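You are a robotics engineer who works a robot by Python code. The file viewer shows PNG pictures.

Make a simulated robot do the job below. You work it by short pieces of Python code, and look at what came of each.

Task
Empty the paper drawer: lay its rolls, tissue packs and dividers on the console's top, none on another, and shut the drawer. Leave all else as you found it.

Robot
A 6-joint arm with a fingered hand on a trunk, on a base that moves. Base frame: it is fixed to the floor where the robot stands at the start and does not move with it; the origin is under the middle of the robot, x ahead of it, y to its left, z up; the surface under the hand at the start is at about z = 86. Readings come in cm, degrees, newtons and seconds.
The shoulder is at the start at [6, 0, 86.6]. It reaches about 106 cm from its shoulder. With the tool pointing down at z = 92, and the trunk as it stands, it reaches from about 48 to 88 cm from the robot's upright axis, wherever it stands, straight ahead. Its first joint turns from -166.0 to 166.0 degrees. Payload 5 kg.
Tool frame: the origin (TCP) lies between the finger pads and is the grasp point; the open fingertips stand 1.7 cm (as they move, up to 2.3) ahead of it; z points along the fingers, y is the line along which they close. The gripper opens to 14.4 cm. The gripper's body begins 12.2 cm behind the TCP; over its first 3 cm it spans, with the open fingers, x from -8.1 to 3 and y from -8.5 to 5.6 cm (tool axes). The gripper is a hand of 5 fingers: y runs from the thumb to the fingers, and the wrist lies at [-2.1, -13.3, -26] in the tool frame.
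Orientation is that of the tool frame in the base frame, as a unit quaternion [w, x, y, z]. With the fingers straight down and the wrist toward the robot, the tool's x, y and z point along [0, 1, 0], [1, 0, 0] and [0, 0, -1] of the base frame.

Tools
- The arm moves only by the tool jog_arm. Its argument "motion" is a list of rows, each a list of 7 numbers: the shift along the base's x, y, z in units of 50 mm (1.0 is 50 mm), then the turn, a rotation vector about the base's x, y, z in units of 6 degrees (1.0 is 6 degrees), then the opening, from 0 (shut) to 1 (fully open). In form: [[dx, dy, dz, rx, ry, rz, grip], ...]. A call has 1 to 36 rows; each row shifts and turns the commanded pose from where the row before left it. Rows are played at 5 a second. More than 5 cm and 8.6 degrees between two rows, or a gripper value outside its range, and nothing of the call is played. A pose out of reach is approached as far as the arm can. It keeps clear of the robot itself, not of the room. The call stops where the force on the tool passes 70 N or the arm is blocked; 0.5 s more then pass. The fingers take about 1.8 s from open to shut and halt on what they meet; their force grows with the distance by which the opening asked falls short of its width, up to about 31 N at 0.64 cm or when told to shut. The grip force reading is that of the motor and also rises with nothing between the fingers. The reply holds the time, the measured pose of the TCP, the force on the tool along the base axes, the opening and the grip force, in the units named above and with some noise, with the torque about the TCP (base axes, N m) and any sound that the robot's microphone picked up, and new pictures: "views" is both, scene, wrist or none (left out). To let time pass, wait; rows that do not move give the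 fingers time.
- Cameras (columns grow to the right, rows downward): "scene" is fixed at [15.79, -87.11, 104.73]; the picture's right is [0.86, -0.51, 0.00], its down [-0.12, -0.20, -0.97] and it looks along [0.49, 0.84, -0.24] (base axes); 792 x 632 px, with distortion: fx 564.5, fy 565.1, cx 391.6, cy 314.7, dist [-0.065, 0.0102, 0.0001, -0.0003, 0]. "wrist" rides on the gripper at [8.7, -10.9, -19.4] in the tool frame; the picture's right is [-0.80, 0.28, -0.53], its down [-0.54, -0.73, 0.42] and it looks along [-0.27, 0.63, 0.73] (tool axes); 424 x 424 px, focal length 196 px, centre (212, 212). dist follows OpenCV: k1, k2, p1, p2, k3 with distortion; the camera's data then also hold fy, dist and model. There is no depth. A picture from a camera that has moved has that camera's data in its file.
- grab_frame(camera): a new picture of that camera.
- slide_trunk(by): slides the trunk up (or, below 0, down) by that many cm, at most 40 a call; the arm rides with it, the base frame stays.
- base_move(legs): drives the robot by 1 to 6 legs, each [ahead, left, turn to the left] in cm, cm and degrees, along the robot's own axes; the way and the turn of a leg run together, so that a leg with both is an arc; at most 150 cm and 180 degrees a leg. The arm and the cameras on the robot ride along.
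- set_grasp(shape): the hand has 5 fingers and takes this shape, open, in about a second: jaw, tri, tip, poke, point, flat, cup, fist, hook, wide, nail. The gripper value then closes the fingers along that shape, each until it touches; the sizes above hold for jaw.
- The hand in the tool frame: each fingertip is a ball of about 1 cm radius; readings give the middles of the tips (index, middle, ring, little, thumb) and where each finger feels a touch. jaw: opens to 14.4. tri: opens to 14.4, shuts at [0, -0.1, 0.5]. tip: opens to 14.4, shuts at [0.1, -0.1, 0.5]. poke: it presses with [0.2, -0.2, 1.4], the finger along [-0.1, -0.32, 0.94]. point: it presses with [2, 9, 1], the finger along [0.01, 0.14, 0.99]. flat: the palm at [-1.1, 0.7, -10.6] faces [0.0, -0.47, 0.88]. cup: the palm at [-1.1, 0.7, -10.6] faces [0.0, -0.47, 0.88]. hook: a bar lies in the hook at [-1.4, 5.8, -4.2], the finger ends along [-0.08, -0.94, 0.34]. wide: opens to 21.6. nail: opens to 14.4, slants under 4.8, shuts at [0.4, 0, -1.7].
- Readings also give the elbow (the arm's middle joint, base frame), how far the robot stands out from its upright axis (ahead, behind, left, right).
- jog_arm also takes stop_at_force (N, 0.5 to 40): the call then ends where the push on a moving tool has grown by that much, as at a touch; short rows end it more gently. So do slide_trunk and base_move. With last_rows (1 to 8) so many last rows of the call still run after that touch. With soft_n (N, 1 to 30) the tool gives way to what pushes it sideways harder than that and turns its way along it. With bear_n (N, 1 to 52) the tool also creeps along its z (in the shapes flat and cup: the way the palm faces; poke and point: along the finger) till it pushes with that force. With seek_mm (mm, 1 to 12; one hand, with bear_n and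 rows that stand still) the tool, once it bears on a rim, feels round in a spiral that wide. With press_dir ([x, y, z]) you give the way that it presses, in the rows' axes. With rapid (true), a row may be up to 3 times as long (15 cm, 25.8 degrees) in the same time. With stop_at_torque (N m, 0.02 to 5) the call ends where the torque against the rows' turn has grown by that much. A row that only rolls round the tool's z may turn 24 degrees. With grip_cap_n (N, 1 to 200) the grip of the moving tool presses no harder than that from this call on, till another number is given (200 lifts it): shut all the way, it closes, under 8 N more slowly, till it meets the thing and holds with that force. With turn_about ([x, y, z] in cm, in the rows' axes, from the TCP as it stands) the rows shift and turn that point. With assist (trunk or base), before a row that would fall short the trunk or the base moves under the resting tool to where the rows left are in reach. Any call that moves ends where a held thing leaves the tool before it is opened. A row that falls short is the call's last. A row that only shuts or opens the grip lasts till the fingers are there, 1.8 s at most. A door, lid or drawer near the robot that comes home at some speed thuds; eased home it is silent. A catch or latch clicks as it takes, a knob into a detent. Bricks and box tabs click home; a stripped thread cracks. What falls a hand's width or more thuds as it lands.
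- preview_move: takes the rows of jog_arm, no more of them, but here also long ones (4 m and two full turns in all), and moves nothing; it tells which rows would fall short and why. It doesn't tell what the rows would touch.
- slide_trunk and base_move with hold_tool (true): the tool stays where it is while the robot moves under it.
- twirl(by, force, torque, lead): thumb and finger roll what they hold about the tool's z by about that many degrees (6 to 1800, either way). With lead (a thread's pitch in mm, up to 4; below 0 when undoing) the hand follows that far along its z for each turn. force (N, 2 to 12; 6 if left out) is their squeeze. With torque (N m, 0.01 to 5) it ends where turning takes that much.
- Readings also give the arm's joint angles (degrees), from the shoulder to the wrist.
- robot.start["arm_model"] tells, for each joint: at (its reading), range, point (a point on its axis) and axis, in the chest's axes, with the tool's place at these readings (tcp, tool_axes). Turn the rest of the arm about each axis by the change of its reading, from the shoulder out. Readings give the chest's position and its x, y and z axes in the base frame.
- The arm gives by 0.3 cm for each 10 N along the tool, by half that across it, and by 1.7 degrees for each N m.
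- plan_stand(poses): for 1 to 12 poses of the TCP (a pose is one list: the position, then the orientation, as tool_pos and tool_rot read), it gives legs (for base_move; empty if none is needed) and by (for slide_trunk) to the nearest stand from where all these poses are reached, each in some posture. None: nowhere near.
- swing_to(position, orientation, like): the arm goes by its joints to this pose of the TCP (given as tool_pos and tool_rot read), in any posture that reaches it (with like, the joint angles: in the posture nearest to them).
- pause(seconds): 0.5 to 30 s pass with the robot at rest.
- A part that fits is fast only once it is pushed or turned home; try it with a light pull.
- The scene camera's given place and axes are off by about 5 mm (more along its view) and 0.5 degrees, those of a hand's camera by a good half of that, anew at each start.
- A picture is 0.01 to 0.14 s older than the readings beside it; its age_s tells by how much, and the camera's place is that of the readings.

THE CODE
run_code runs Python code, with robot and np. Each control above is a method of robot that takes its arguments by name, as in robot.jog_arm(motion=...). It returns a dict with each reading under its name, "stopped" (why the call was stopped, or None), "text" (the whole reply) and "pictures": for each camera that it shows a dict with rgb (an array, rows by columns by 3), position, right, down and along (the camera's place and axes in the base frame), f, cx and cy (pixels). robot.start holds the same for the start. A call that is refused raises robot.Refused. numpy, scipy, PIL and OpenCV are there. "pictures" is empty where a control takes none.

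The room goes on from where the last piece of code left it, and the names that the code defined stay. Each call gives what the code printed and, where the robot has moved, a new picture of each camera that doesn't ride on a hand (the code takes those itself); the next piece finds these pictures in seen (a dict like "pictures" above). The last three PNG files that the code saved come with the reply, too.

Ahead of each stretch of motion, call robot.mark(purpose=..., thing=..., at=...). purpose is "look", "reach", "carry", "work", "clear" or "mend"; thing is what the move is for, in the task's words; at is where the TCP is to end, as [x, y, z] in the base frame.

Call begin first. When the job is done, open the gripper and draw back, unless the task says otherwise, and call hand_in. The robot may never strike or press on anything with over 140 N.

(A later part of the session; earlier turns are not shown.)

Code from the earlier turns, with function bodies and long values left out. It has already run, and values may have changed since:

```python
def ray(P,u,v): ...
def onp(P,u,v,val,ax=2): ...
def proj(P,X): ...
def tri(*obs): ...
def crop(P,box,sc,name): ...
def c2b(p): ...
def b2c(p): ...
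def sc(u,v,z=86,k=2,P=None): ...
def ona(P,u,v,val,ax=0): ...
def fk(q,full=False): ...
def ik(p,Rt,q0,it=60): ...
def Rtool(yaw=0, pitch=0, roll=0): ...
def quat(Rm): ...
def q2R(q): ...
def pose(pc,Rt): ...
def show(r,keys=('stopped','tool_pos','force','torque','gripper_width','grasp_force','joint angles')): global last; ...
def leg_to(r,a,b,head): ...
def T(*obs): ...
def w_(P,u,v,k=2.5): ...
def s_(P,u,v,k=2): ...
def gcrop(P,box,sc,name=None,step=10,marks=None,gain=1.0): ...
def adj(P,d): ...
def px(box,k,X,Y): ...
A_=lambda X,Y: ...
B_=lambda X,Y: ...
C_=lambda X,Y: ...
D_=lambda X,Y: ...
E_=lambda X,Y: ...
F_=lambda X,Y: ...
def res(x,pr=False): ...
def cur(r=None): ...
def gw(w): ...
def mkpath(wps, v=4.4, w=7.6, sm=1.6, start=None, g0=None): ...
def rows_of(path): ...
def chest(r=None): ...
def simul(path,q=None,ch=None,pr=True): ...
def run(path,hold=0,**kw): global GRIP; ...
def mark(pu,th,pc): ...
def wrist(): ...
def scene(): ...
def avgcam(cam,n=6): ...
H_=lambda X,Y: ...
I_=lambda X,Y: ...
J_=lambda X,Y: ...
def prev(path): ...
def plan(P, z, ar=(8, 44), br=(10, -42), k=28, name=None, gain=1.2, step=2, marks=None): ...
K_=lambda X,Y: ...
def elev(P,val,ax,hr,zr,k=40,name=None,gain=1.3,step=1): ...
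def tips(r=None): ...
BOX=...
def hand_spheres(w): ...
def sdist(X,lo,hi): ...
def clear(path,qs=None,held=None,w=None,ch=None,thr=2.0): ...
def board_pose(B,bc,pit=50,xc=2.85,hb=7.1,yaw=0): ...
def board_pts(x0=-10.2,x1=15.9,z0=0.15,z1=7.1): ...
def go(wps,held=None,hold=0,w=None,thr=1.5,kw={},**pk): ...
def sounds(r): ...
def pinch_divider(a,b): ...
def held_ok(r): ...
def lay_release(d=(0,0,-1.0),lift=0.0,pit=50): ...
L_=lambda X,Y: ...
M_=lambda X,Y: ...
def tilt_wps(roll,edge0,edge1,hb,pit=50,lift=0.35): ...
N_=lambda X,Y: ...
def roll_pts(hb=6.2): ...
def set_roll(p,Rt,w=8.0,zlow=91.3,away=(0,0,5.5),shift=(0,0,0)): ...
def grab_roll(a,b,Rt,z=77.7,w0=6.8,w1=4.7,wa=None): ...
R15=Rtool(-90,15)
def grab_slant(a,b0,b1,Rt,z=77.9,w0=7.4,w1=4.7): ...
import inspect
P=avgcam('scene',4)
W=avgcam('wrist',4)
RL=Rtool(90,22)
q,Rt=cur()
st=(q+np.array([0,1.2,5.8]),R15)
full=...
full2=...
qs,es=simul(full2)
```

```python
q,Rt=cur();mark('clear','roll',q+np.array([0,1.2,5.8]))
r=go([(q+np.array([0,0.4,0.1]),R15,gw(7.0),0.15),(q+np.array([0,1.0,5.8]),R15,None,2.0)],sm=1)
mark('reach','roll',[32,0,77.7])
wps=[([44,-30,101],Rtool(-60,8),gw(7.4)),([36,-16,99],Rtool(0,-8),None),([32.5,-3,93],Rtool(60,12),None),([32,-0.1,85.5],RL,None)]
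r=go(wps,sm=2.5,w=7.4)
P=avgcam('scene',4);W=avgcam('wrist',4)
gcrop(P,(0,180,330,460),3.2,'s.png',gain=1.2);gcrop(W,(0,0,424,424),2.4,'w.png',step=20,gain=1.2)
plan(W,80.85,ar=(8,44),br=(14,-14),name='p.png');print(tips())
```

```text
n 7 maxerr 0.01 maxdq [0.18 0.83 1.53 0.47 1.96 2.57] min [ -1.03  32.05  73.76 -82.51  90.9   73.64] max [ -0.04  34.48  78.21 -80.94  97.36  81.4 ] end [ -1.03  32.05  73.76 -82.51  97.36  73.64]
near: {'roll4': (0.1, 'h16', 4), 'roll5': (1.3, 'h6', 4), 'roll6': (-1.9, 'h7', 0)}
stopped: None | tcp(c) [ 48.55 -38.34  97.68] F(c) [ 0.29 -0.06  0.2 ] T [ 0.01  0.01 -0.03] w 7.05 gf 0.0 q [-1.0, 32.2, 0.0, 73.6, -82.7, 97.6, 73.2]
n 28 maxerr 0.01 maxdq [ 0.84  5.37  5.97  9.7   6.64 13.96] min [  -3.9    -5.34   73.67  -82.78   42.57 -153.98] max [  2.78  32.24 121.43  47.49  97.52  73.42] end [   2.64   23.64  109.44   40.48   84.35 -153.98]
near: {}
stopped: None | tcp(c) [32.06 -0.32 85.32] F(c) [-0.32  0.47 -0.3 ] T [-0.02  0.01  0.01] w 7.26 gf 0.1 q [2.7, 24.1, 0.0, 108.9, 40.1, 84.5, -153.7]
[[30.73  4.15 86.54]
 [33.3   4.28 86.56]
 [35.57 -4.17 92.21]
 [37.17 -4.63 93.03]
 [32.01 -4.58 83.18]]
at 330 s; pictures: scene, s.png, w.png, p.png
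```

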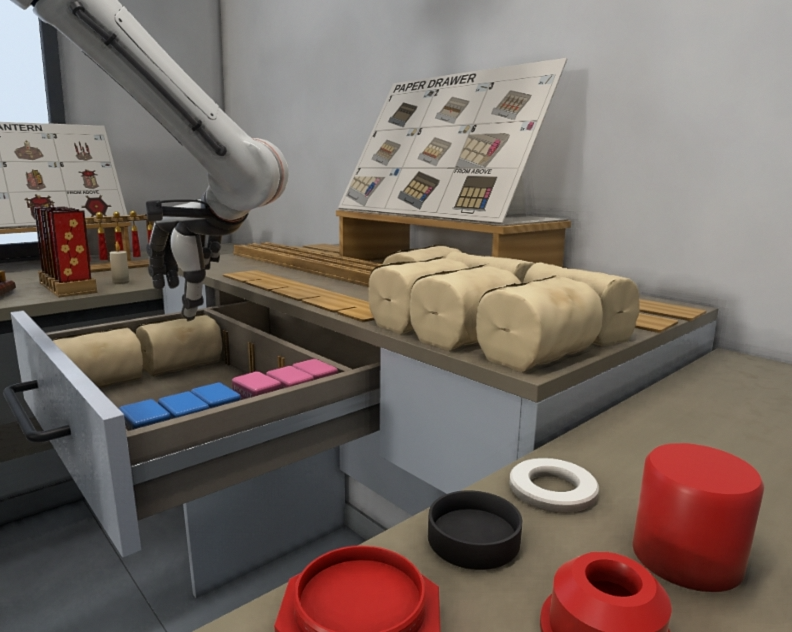

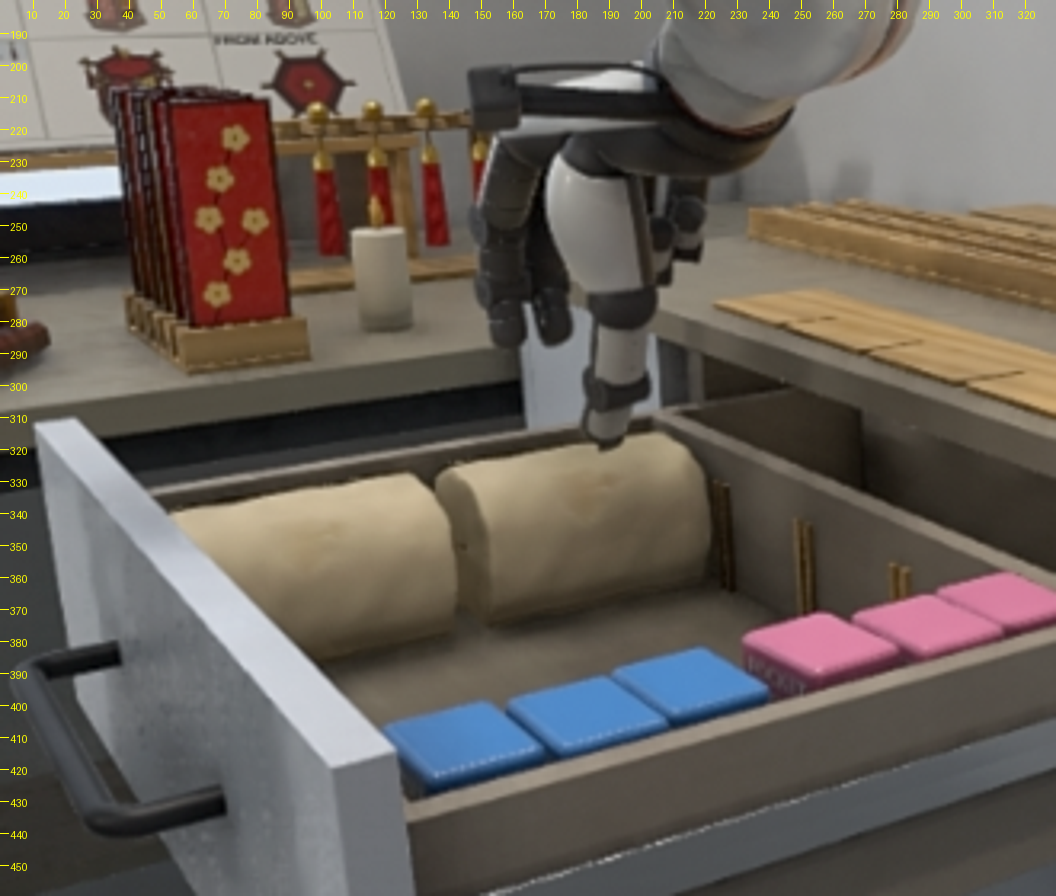

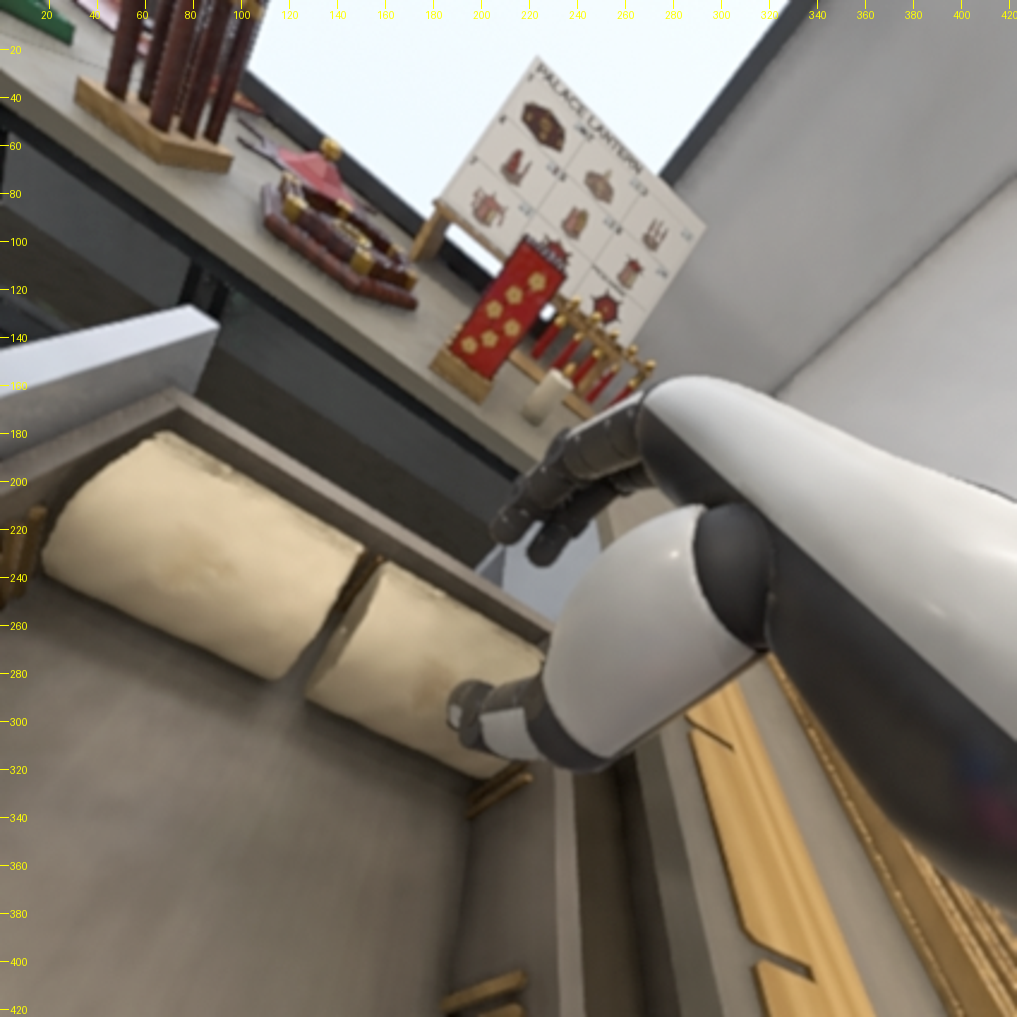

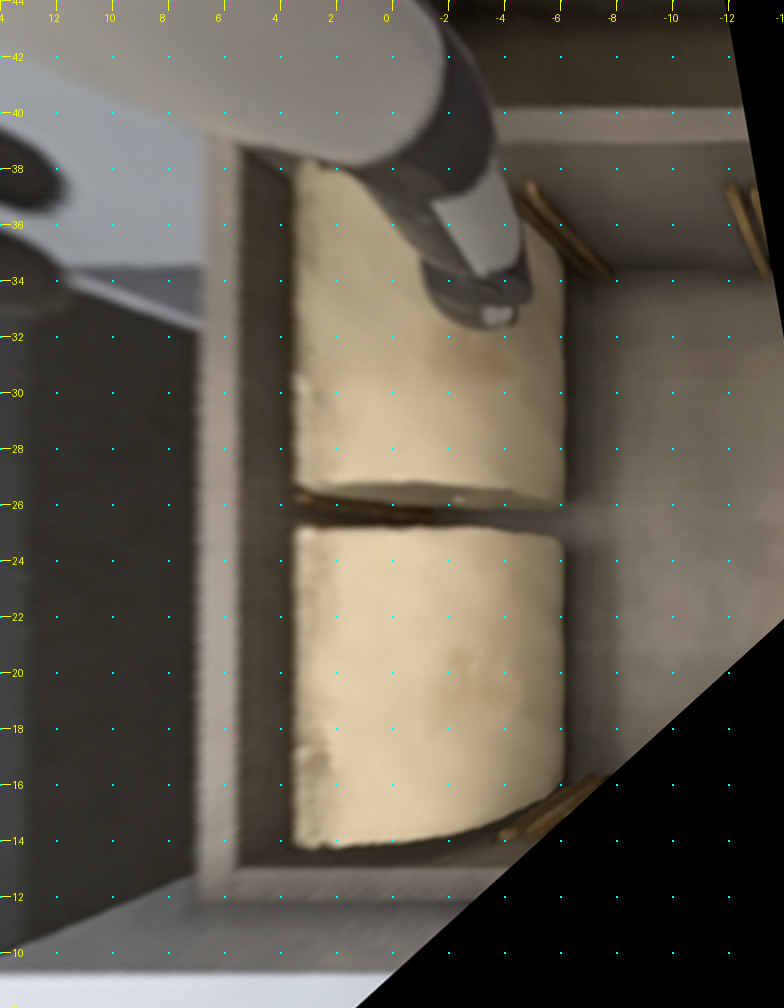

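```python
r=grab_slant(32.1,-0.3,-0.45,RL,z=77.7)
mark('carry','roll',[48.7,23.5,92])
r=go([([31.9,-1.0,81],RL,None,1.2),([31.5,-2,88],RL,None,2.5)],sm=1,w=4.7)
P=avgcam('scene',4);W=avgcam('wrist',4)
gcrop(P,(0,180,330,460),3.2,'s.png',gain=1.2);gcrop(W,(0,0,424,424),2.4,'w.png',step=20,gain=1.2)
```

```text
stopped: None | tcp(c) [31.92 -0.35 77.94] F(c) [0.92 1.04 5.7 ] T [ 0.28 -0.03 -0.01] w 7.49 gf 0.0 q [3.1, 32.1, 0.0, 109.9, 45.0, 80.7, -161.6]
[[30.71  4.46 79.38]
 [33.07  4.28 79.31]
 [31.89 -4.58 75.75]]
stopped: None | tcp(c) [31.94 -0.32 77.99] F(c) [1.11 2.03 7.2 ] T [ 0.28 -0.03 -0.03] w 5.08 gf 8.8 q [3.1, 32.0, 0.0, 109.9, 45.1, 80.8, -161.7]
[[1.32, 3.73, 0.56], [-1.25, 3.59, 0.51], [-3.46, -0.95, -8.55], [-5.01, -1.08, -9.52], [-0.02, -2.91, 0.27]] None
n 7 maxerr 0.02 maxdq [0.38 2.5  0.33 1.69 1.83 1.73] min [   3.19   20.86  109.32   37.02   80.91 -161.78] max [   4.87   32.21  109.98   44.97   87.91 -153.36] end [   4.87   20.86  109.32   37.02   87.91 -153.36]
near: {'sideL': (1.5, 'h18', 0), 'part': (0.1, 'h25', 0)}
stopped: stopped in row 6: the held thing left the tool; the commanded pose is now the measured one | tcp(c) [31.95 -1.11 82.4 ] F(c) [ 0.16 -0.23 -0.8 ] T [ 0.01 -0.02  0.01] w 4.93 gf 0.0 q [3.8, 26.7, 0.0, 109.9, 41.0, 83.2, -156.9]
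at 338 s; pictures: scene, s.png, w.png
```

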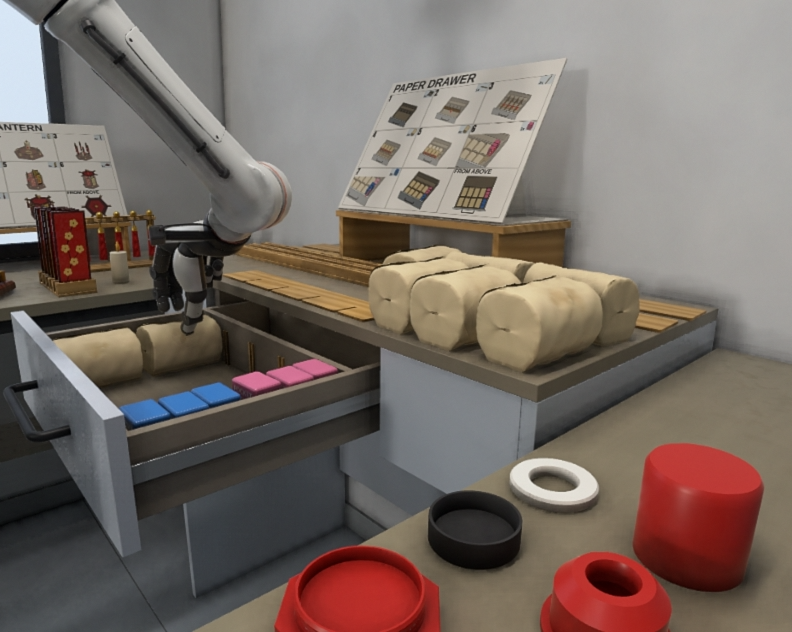

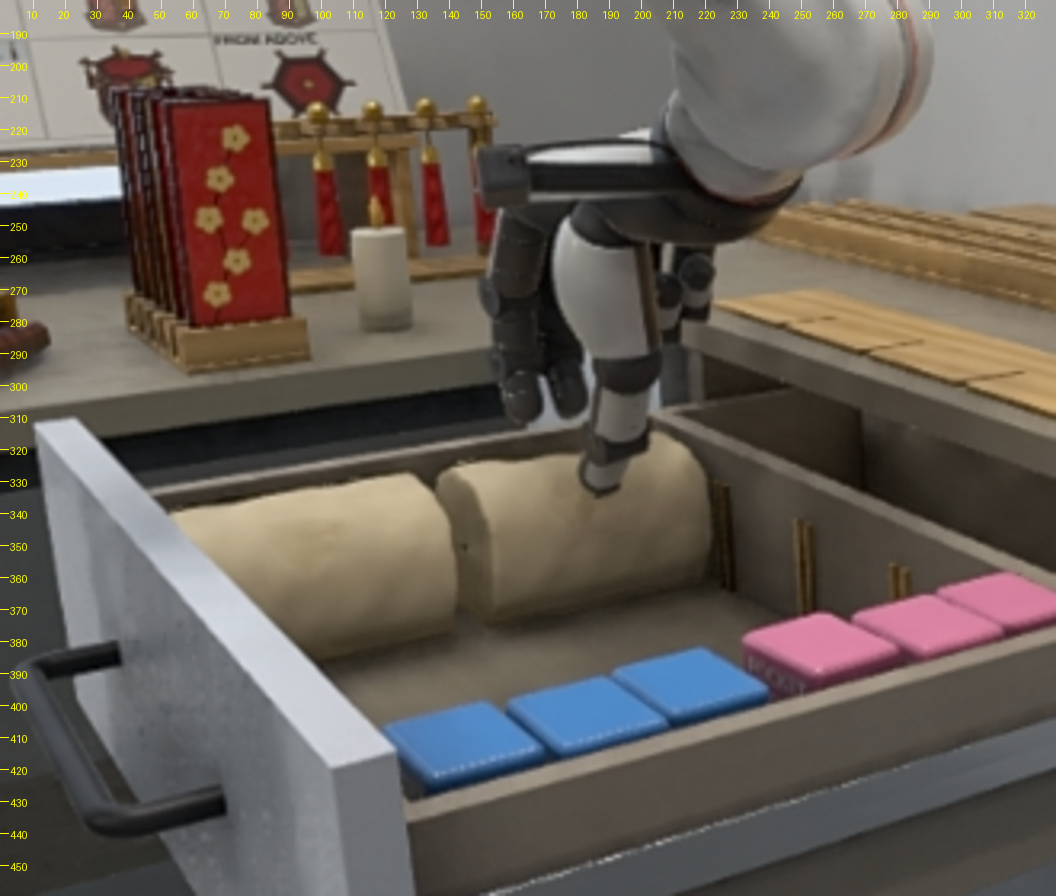

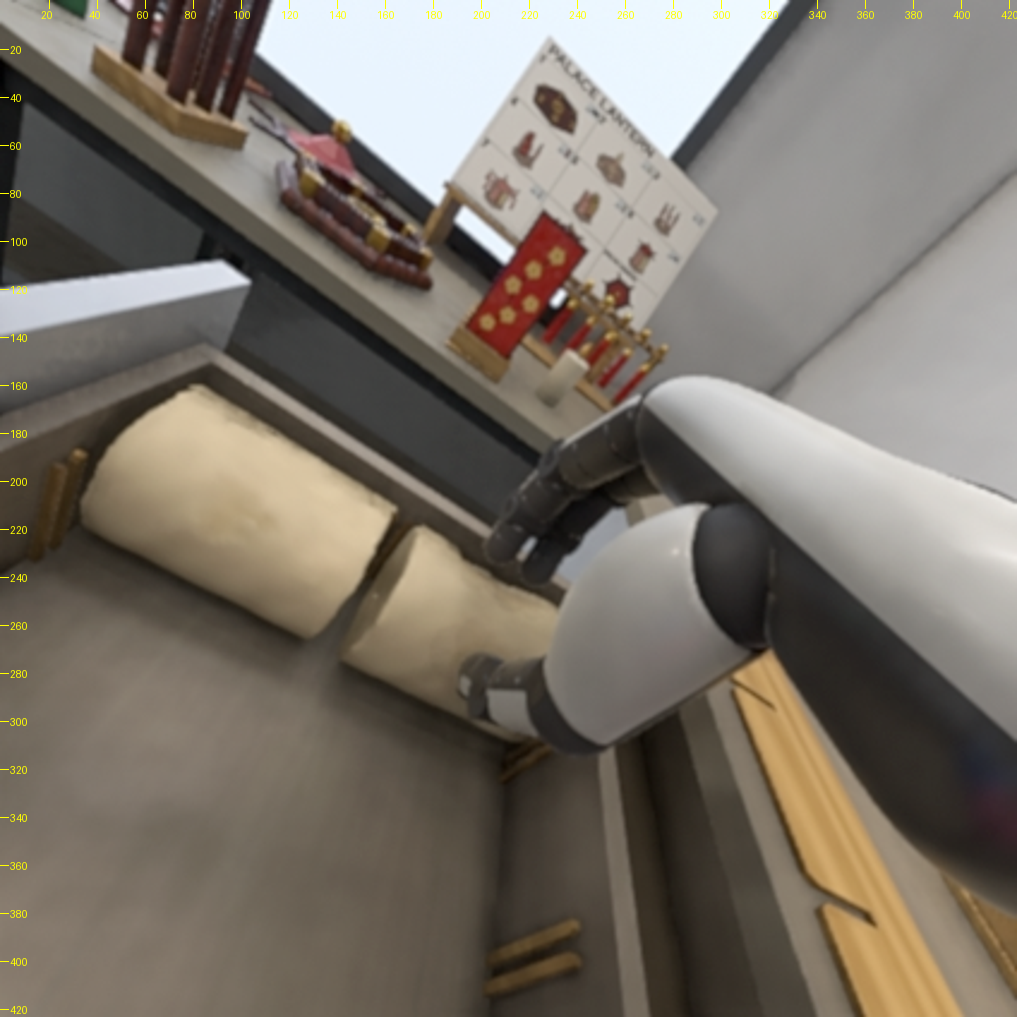

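```python
RL=Rtool(90,33)
mark('mend','roll',[32,0.8,77.5])
r=go([([32.1,-0.5,82.3],Rtool(90,28),gw(7.5),1.0),([32.1,0.05,80.5],RL,None,1.2)],sm=1,w=7.5)
r=run(mkpath([([32.1,0.05,76.95],RL,None,0.5)],sm=0.5),stop_at_force=12);print(tips()[[0,1,4]])
q,_=cur()
r=run(mkpath([(q+np.array([0,0.8,0.35]),RL,gw(4.6),0.22)],sm=0.5),hold=3,grip_cap_n=13);print(tips()[[0,1,4]])
P=avgcam('scene',4);W=avgcam('wrist',4)
gcrop(P,(80,220,300,400),4.5,'s.png',gain=1.2);gcrop(W,(0,0,424,424),2.4,'w.png',step=20,gain=1.2)
```

```text
n 5 maxerr 0.02 maxdq [0.8  2.46 0.25 1.14 2.93 3.62] min [   3.65   26.71  108.94   41.24   82.88 -170.52] max [   6.15   34.71  109.81   45.57   92.57 -156.69] end [   6.15   34.71  108.94   45.57   92.57 -170.52]
near: {'sideL': (1.3, 'h16', 5)}
stopped: None | tcp(c) [32.12 -0.26 80.44] F(c) [-0.34  0.37  0.7 ] T [ 0.    0.   -0.03] w 7.28 gf 0.1 q [6.4, 34.6, 0.0, 109.0, 45.3, 92.8, -170.6]
stopped: None | tcp(c) [32.2   0.27 77.2 ] F(c) [-0.3   0.57  2.5 ] T [ 0.16 -0.03  0.  ] w 7.68 gf 0.1 q [5.7, 38.5, 0.0, 108.3, 47.1, 90.8, -172.6]
[[30.89  4.73 79.35]
 [33.54  4.69 79.4 ]
 [32.18 -3.68 74.26]]
stopped: None | tcp(c) [32.12  1.1  77.63] F(c) [-0.53  0.41  4.5 ] T [0.14 0.03 0.  ] w 4.91 gf 13.2 q [4.9, 38.2, 0.0, 108.6, 48.0, 90.6, -172.3]
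[[30.93  4.13 79.01]
 [33.54  4.16 79.  ]
 [32.11 -1.4  75.47]]
at 345 s; pictures: scene, s.png, w.png
```

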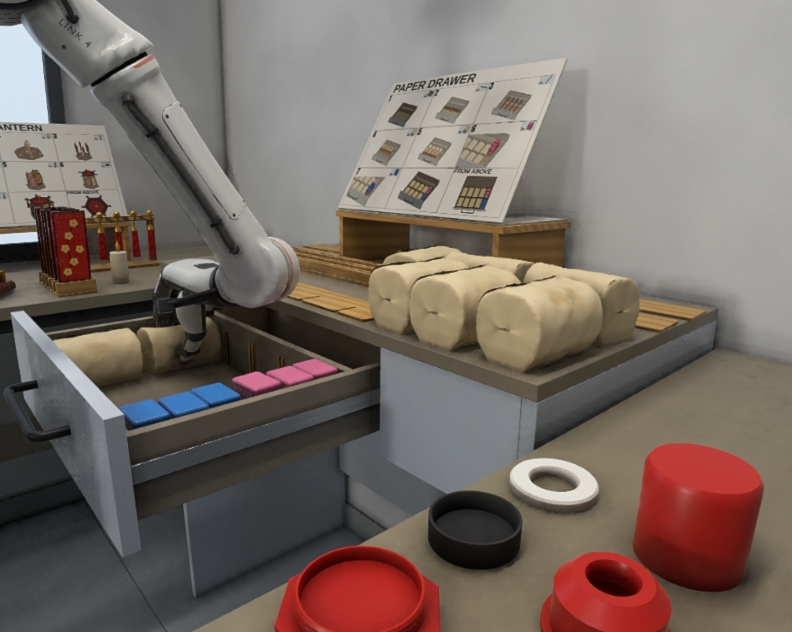

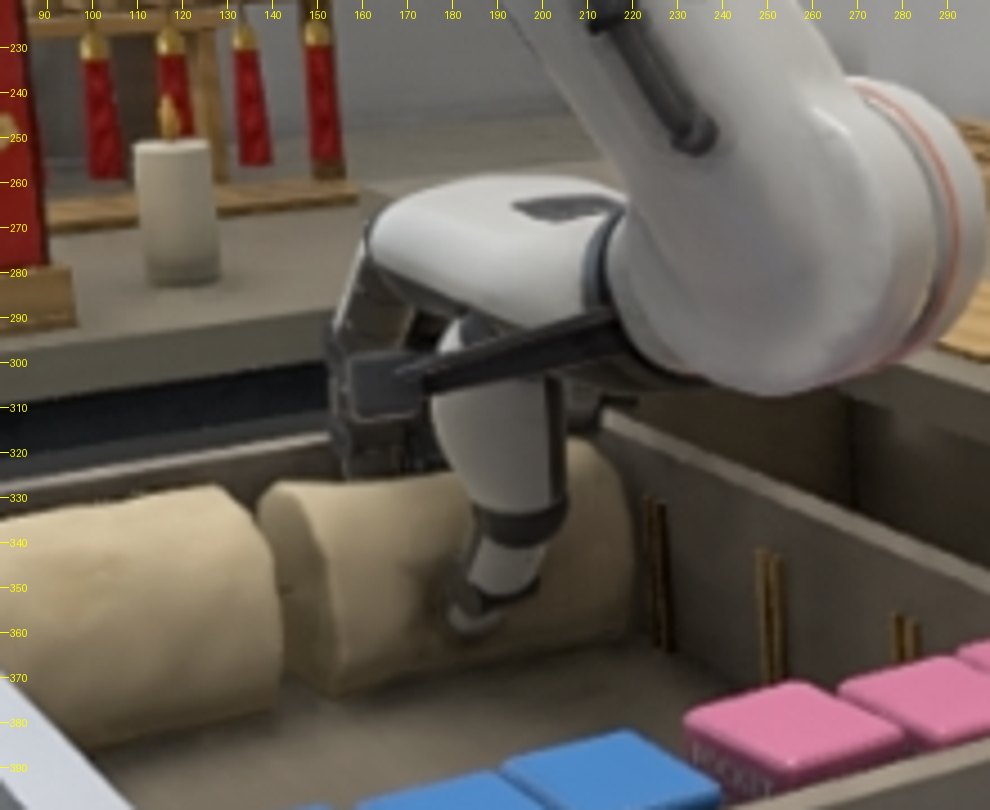

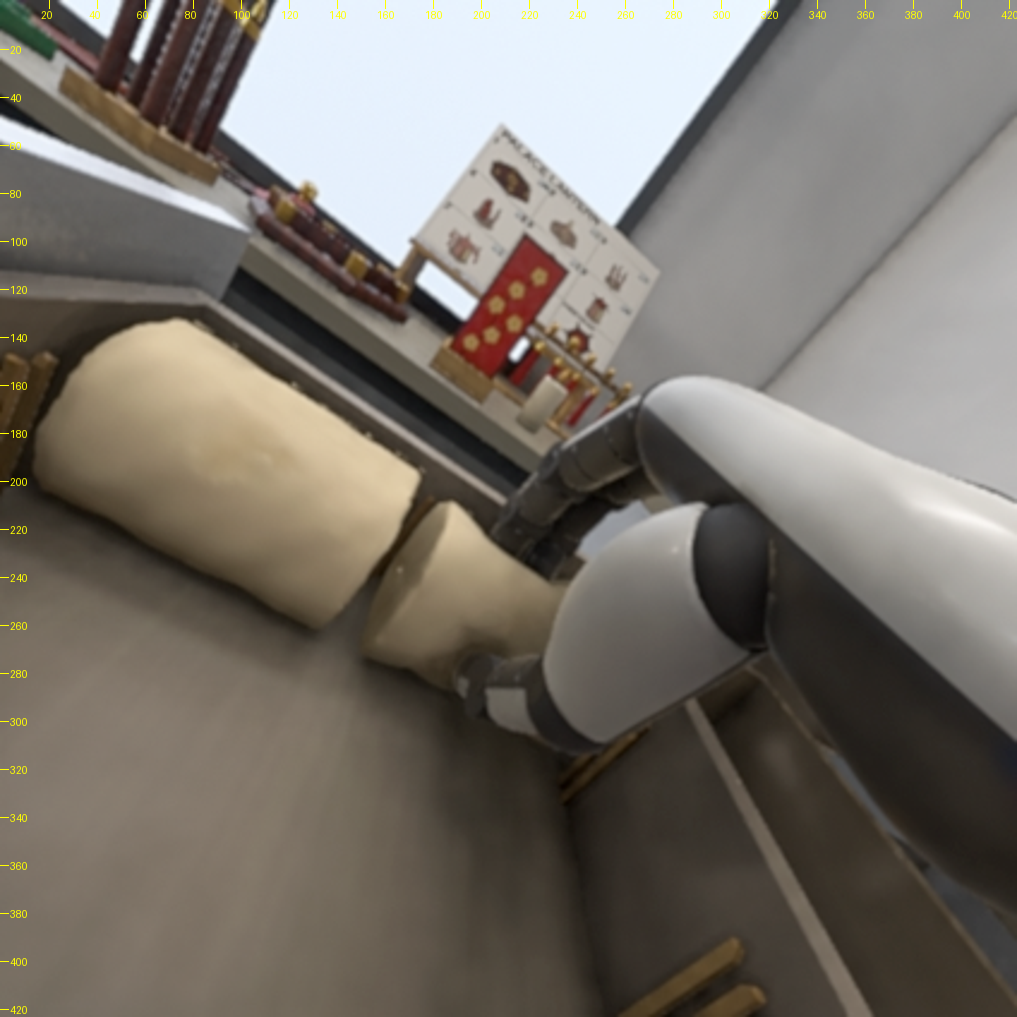

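```python
mark('carry','roll',[48.7,24,91.2])
r=go([([32.0,0.7,80.5],RL,None,0.9),([31.5,0,88],RL,None,2.5)],sm=1,w=4.7)
P=avgcam('scene',4);W=avgcam('wrist',4)
gcrop(P,(60,160,300,400),4,'s.png',gain=1.2);gcrop(W,(0,0,424,424),2.4,'w.png',step=20,gain=1.2)
```

```text
n 8 maxerr 0.10 maxdq [0.25 2.74 0.42 1.14 1.21 1.85] min [   4.93   25.53  108.4    42.57   90.6  -172.  ] max [   6.27   38.21  110.16   47.9    95.85 -164.17] end [   6.27   25.53  110.16   42.57   95.85 -164.17]
near: {'top': (1.4, 'h8', 0), 'sideL': (0.6, 'h16', 0), 'part': (-0.1, 'h25', 0)}
stopped: None | tcp(c) [31.41 -0.11 87.76] F(c) [ 1.08 -0.21 -0.8 ] T [-0.01 -0.01  0.05] w 4.62 gf 1.6 q [6.4, 25.6, 0.0, 110.7, 42.7, 96.2, -165.8]
at 350 s; pictures: scene, s.png, w.png
```

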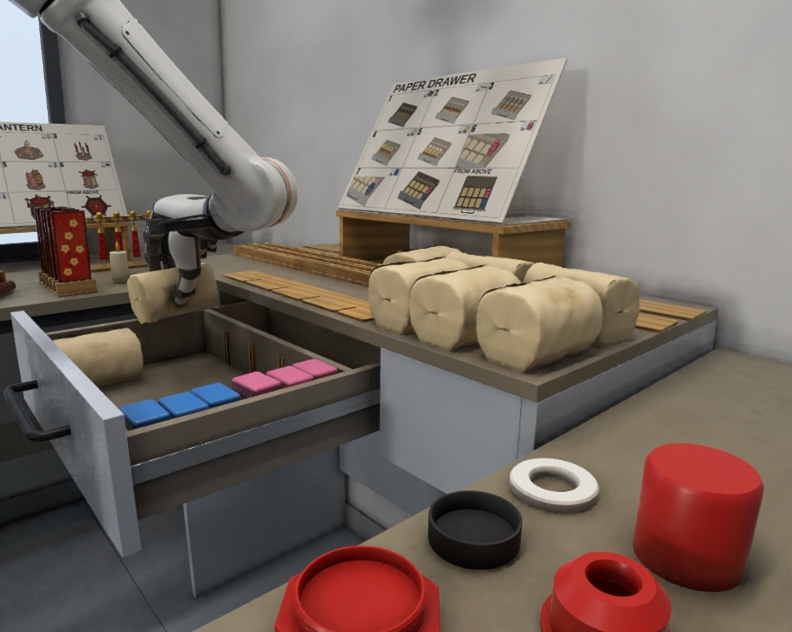

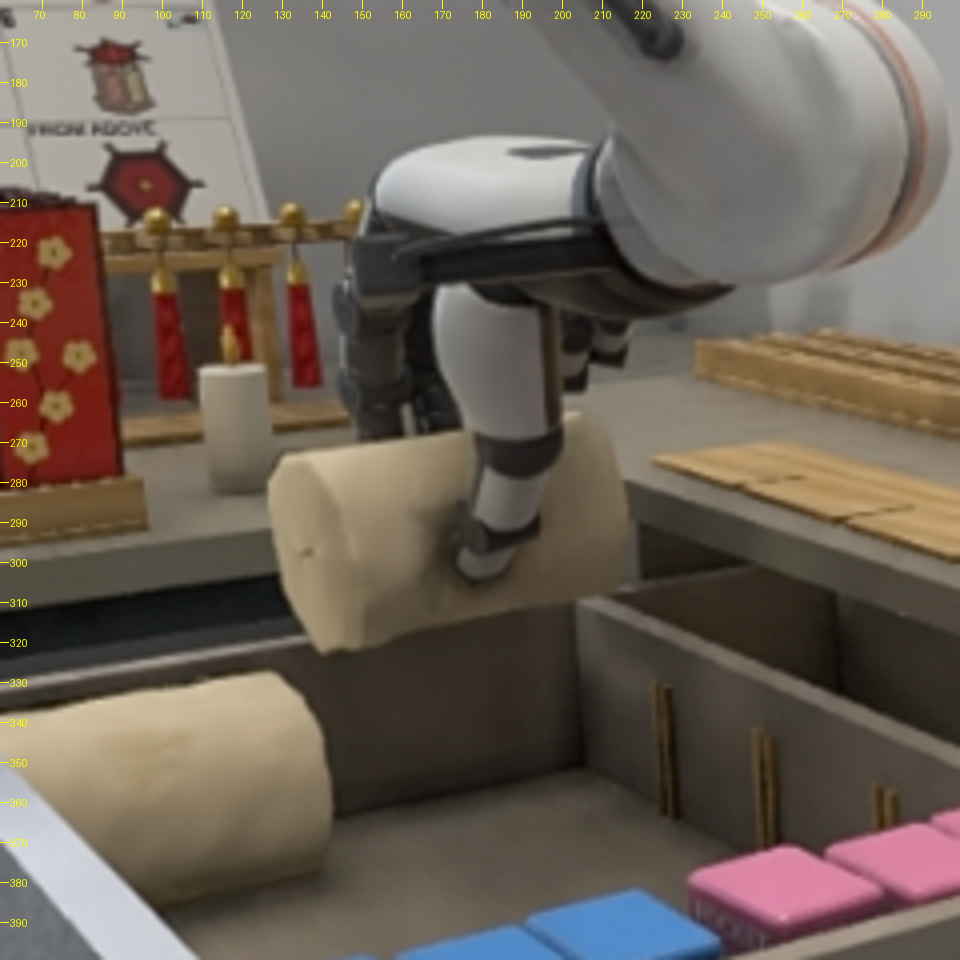

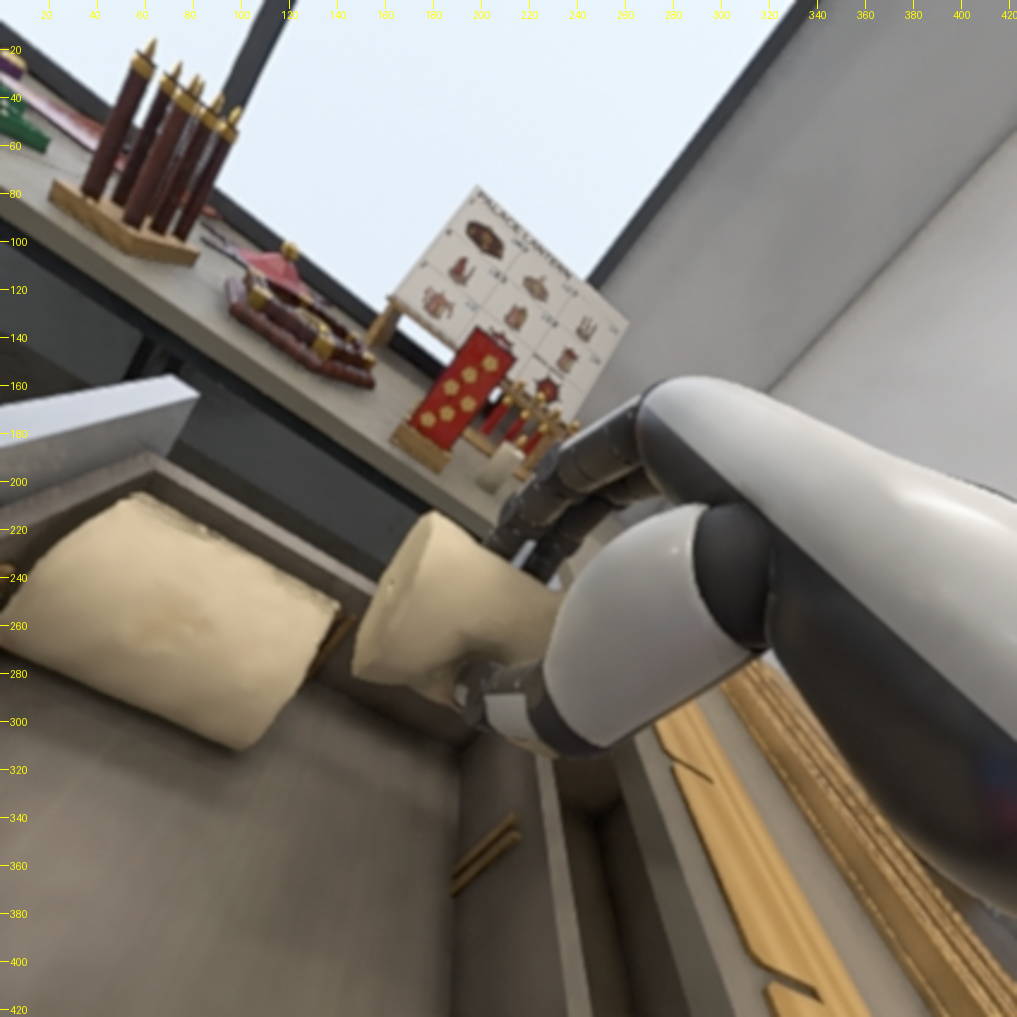

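```python
c,e=T((P,136,297.5),(W,163,243));print(c,e,c-cur()[0])
r=go([([32.5,2,94.5],RL,None,3.0),([43,17,96],RL,None),([48.3,23.3,95.3],RL,None,3.0),([48.3,23.3,93.2],RL,None,1.4)],w=4.7,sm=2)
r=run(mkpath([([48.3,23.3,91.0],RL,None,0.5)],sm=0.5),stop_at_force=3);print(tips())
P=avgcam('scene',4);W=avgcam('wrist',4)
gcrop(P,(120,160,320,320),5,'s.png',gain=1.2);gcrop(W,(0,0,424,424),2.4,'w.png',step=20,gain=1.2)
```

```text
[26.14  0.19 85.63] [0.11, 0.11] [-5.27  0.31 -2.13]
n 13 maxerr 0.01 maxdq [3.59 4.25 7.01 2.62 2.86 4.5 ] min [ -14.92   21.65   61.63   42.48   82.32 -165.8 ] max [   6.52   49.43  110.55   52.12   96.64 -128.7 ] end [ -14.92   49.43   61.78   52.12   82.32 -129.62]
near: {}
stopped: None | tcp(c) [48.19 23.26 93.27] F(c) [ 0.25  0.26 -1.3 ] T [-0.01  0.    0.  ] w 4.61 gf 0.6 q [-14.8, 48.8, 0.0, 62.8, 52.6, 82.3, -130.0]
stopped: stopped in row 6: the force on the tool changed by as much as was asked; the commanded pose now lies on the row's line, as far along as the tool got | tcp(c) [48.48 23.31 91.82] F(c) [0.92 0.02 1.7 ] T [ 0.04  0.   -0.03] w 4.5 gf 1.9 q [-14.8, 50.4, 0.0, 62.0, 52.6, 82.3, -130.8]
[[47.09 26.34 93.06]
 [49.69 26.29 93.04]
 [51.99 17.99 98.12]
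 [53.72 17.51 98.79]
 [48.51 20.59 89.31]]
at 358 s; pictures: scene, s.png, w.png
```

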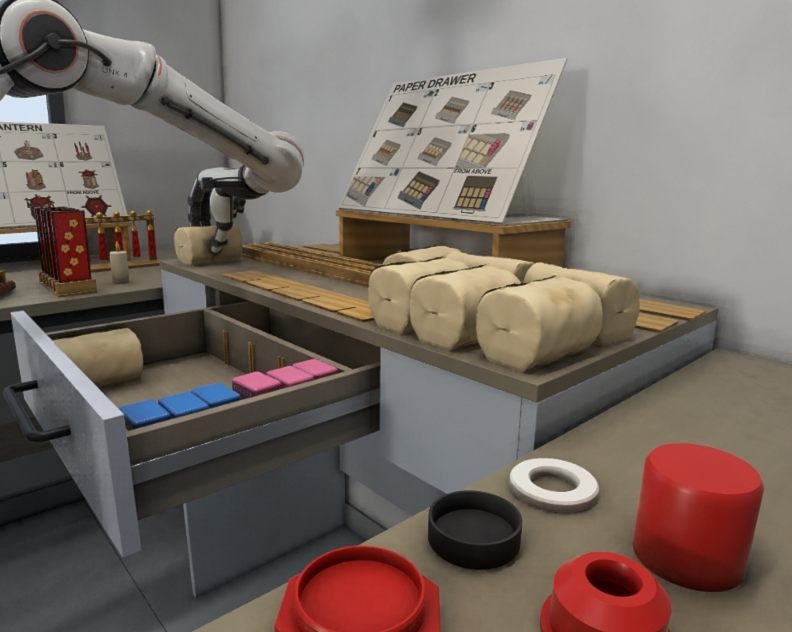

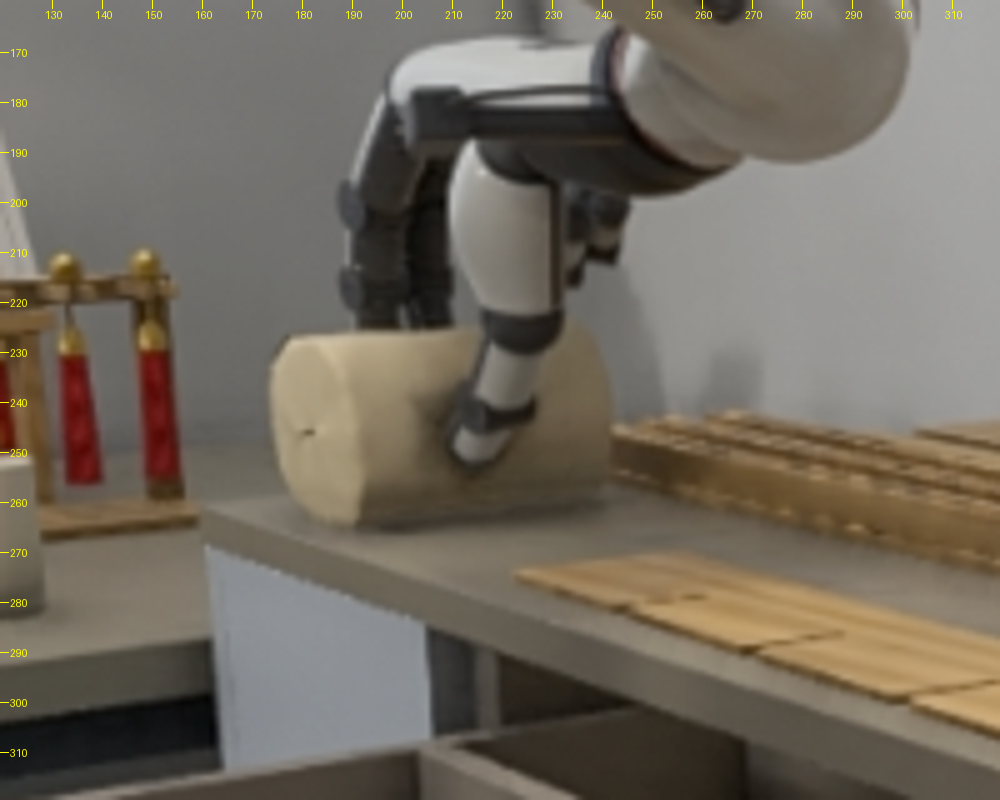

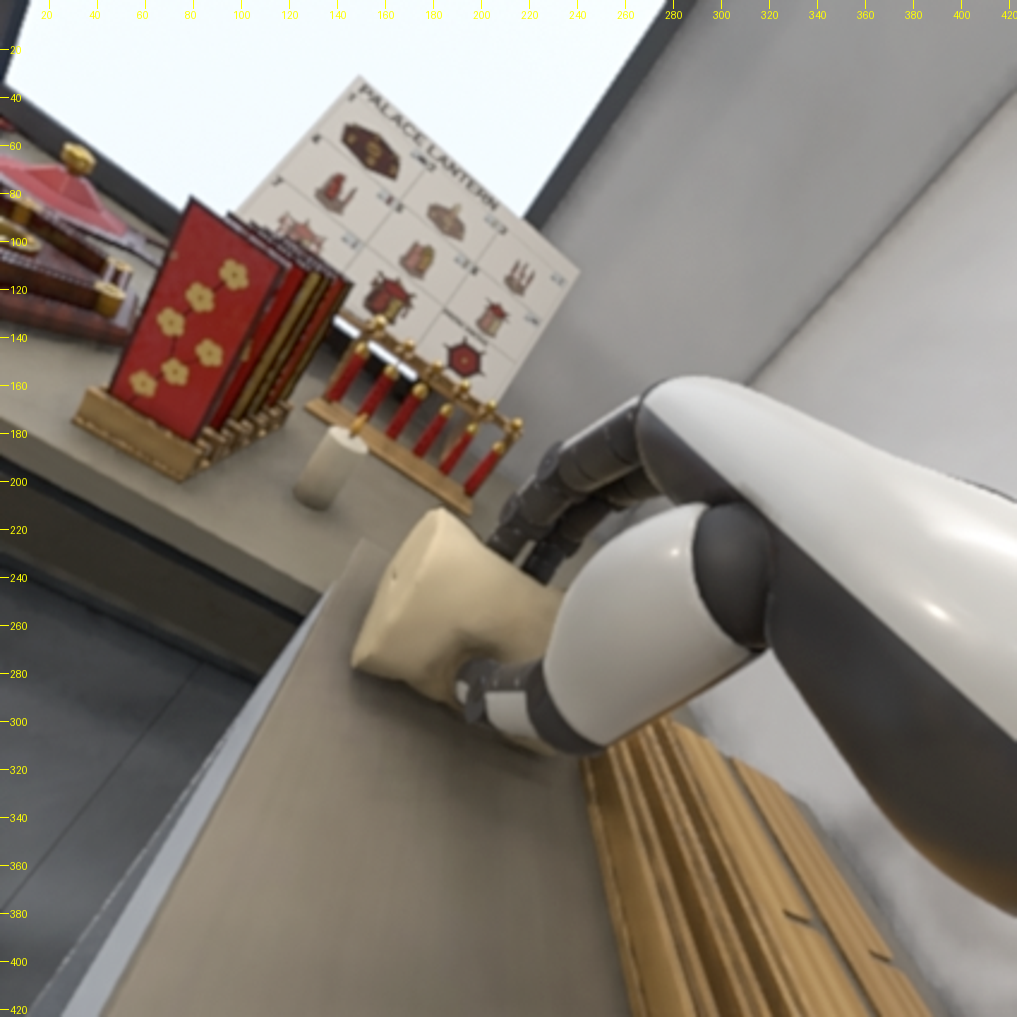

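```python
BOX['roll7']=([43,19.8,86],[55.4,27.6,94])
q,Rt=cur()
for rl in (-20,-12,12,20):
  for yw in (90,):
    Rn=Rtool(yw,33,rl)
    pth=mkpath([(q+[0,-1.5,6],RL,gw(7.5)),([24,2,93],Rn,None),([19.4,0.05,84],Rn,None),([19.4,0.05,77],Rn,None)],sm=1)
    print(rl,Rn.round(2).tolist());qs,es=simul(pth);clear(pth,qs,w=7.5,thr=3)
```

```text
-20 [[-0.94, 0.0, 0.34], [0.19, 0.84, 0.51], [-0.29, 0.54, -0.79]]
n 14 maxerr 18.91 maxdq [ 3.93  8.23 13.58  3.42  2.34  7.46] min [ -14.91   -0.5    61.36   49.99   78.09 -172.  ] max [   9.31   50.67  147.     68.52   84.51 -127.5 ] end [   9.24   20.68  145.53   68.52   84.47 -172.  ]
near: {'top': (1.8, 'h7', 0), 'roll7': (-1.0, 'h16', 0), 'front': (0.1, 'h3', 14), 'sideL': (0.3, 'h16', 13), 'fwall': (1.4, 'h4', 14)}
-12 [[-0.98, 0.0, 0.21], [0.11, 0.84, 0.53], [-0.17, 0.54, -0.82]]
n 14 maxerr 13.49 maxdq [ 3.81  7.5  12.56  2.56  1.88  6.64] min [ -14.91    3.85   61.27   49.94   81.76 -172.  ] max [   9.09   50.67  141.52   60.82   86.8  -127.45] end [   9.03   22.87  140.2    60.82   84.78 -172.  ]
near: {'top': (1.8, 'h7', 0), 'roll7': (-1.0, 'h16', 0), 'front': (0.1, 'h2', 14), 'sideL': (0.4, 'h16', 14), 'fwall': (2.7, 'h4', 14)}
12 [[-0.98, 0.0, -0.21], [-0.11, 0.84, 0.53], [0.17, 0.54, -0.82]]
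n 14 maxerr 1.05 maxdq [2.97 5.9  9.28 3.67 3.15 4.91] min [ -14.91   18.9    61.     34.17   82.18 -172.  ] max [   6.38   50.67  123.01   52.64  103.97 -127.32] end [   6.38   33.35  121.93   38.68   94.97 -172.  ]
near: {'top': (1.8, 'h7', 0), 'roll7': (-1.0, 'h16', 0), 'sideL': (0.3, 'h19', 14), 'front': (2.1, 'h2', 14)}
20 [[-0.94, 0.0, -0.34], [-0.19, 0.84, 0.51], [0.29, 0.54, -0.79]]
n 14 maxerr 0.00 maxdq [2.62 5.57 8.11 4.43 3.89 4.27] min [ -14.91   24.3    60.91   27.97   82.18 -168.78] max [   5.07   50.67  116.72   52.64  111.01 -127.27] end [   5.06   37.8   115.42   31.99  100.73 -168.78]
near: {'top': (1.8, 'h7', 0), 'roll7': (-1.0, 'h16', 0), 'sideL': (0.0, 'h22', 13)}
at 358 s; pictures: none, as the robot has not moved
```

```python
RL2=Rtool(84,33,14)
q,Rt=cur()
pth=mkpath([(q+[0,-1.5,6],RL,gw(7.5)),([24,2,93],RL2,None),([19.2,0.05,84],RL2,None),([19.2,0.05,77],RL2,None)],sm=1);qs,es=simul(pth)
assert es.max()<0.2
mark('clear','roll',q+np.array([0,-1.3,6.5]))
r=go([(q+np.array([0,-0.6,0.1]),RL,gw(8.0),0.25),(q+np.array([0,-1.3,6.5]),RL,None,2.0)],sm=1)
mark('reach','roll',[19.2,0.05,77])
r=go([([40,14,98],RL,None),([22,1.5,91],RL2,gw(7.5)),([19.2,0.0,84],RL2,None,2.5)],sm=2,w=7.5)
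P=avgcam('scene',4);W=avgcam('wrist',4)
gcrop(P,(0,180,330,460),3.2,'s.png',gain=1.2);gcrop(W,(0,0,424,424),2.4,'w.png',step=20,gain=1.2)
plan(W,80.85,ar=(8,44),br=(14,-14),name='p.png');print(tips())
```

```text
n 14 maxerr 0.44 maxdq [3.23 6.19 9.89 3.19 2.87 5.36] min [ -14.91   16.94   61.06   38.45   82.18 -172.  ] max [   7.48   50.67  126.36   52.64  100.57 -127.3 ] end [   7.48   32.13  125.19   42.98   92.81 -172.  ]
Traceback (most recent call last):
  File "code87", line 4, in <module>
    assert es.max()<0.2
           ^^^^^^^^^^^^
AssertionError
at 358 s; pictures: none, as the robot has not moved
```

```python
RL2=Rtool(84,32,19)
q,Rt=cur()
pth=mkpath([(q+[0,-1.5,6],RL,gw(7.5)),([24,2,93],RL2,None),([19.2,0.05,84],RL2,None),([19.2,0.05,77],RL2,None)],sm=1);qs,es=simul(pth)
assert es.max()<0.2
mark('clear','roll',q+np.array([0,-1.3,6.5]))
r=go([(q+np.array([0,-0.6,0.1]),RL,gw(8.0),0.25),(q+np.array([0,-1.3,6.5]),RL,None,2.0)],sm=1)
mark('reach','roll',[19.2,0.05,77])
r=go([([40,14,98],RL,None),([22,1.5,91],RL2,gw(7.5)),([19.2,0.0,84],RL2,None,2.5)],sm=2,w=7.5)
P=avgcam('scene',4);W=avgcam('wrist',4)
gcrop(P,(0,180,330,460),3.2,'s.png',gain=1.2);gcrop(W,(0,0,424,424),2.4,'w.png',step=20,gain=1.2)
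plan(W,80.85,ar=(8,44),br=(14,-14),name='p.png');print(tips())
```

```text
n 14 maxerr 0.00 maxdq [2.99 5.91 9.15 3.61 3.17 4.92] min [ -14.91   19.95   61.     34.43   82.18 -168.1 ] max [   6.53   50.67  122.51   52.64  104.06 -127.27] end [   6.53   34.31  121.31   38.82   95.21 -168.1 ]
n 7 maxerr 0.02 maxdq [0.18 1.07 1.   1.02 0.87 1.64] min [ -14.91   46.5    59.49   49.06   82.18 -130.97] max [ -13.89   50.67   62.27   52.64   85.24 -125.69] end [ -13.89   46.5    59.49   49.06   85.24 -125.69]
near: {'roll7': (-2.0, 'h7', 0)}
stopped: None | tcp(c) [48.52 21.97 98.24] F(c) [ 0.33  0.14 -0.4 ] T [ 0.04 -0.02  0.02] w 8.04 gf 0.1 q [-14.0, 46.0, 0.0, 60.0, 48.7, 85.0, -125.7]
n 13 maxerr 0.01 maxdq [ 2.65  6.1  10.15  3.48  3.12  4.97] min [ -13.95   19.48   59.29   34.82   85.11 -162.19] max [   6.62   46.52  122.84   49.98  102.81 -125.53] end [   6.62   24.34  122.84   35.6    99.68 -162.19]
near: {'roll7': (1.1, 'h7', 0)}
stopped: None | tcp(c) [19.02  0.06 83.87] F(c) [-0.16 -0.28 -0.7 ] T [ 0.04 -0.02  0.03] w 7.48 gf 0.0 q [6.6, 24.4, 0.0, 123.1, 35.8, 99.6, -162.4]
[[18.14  4.33 86.23]
 [20.51  4.31 85.61]
 [24.36 -4.65 88.69]
 [26.16 -5.26 88.95]
 [18.54 -3.81 80.94]]
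at 364 s; pictures: scene, s.png, w.png, p.png
```

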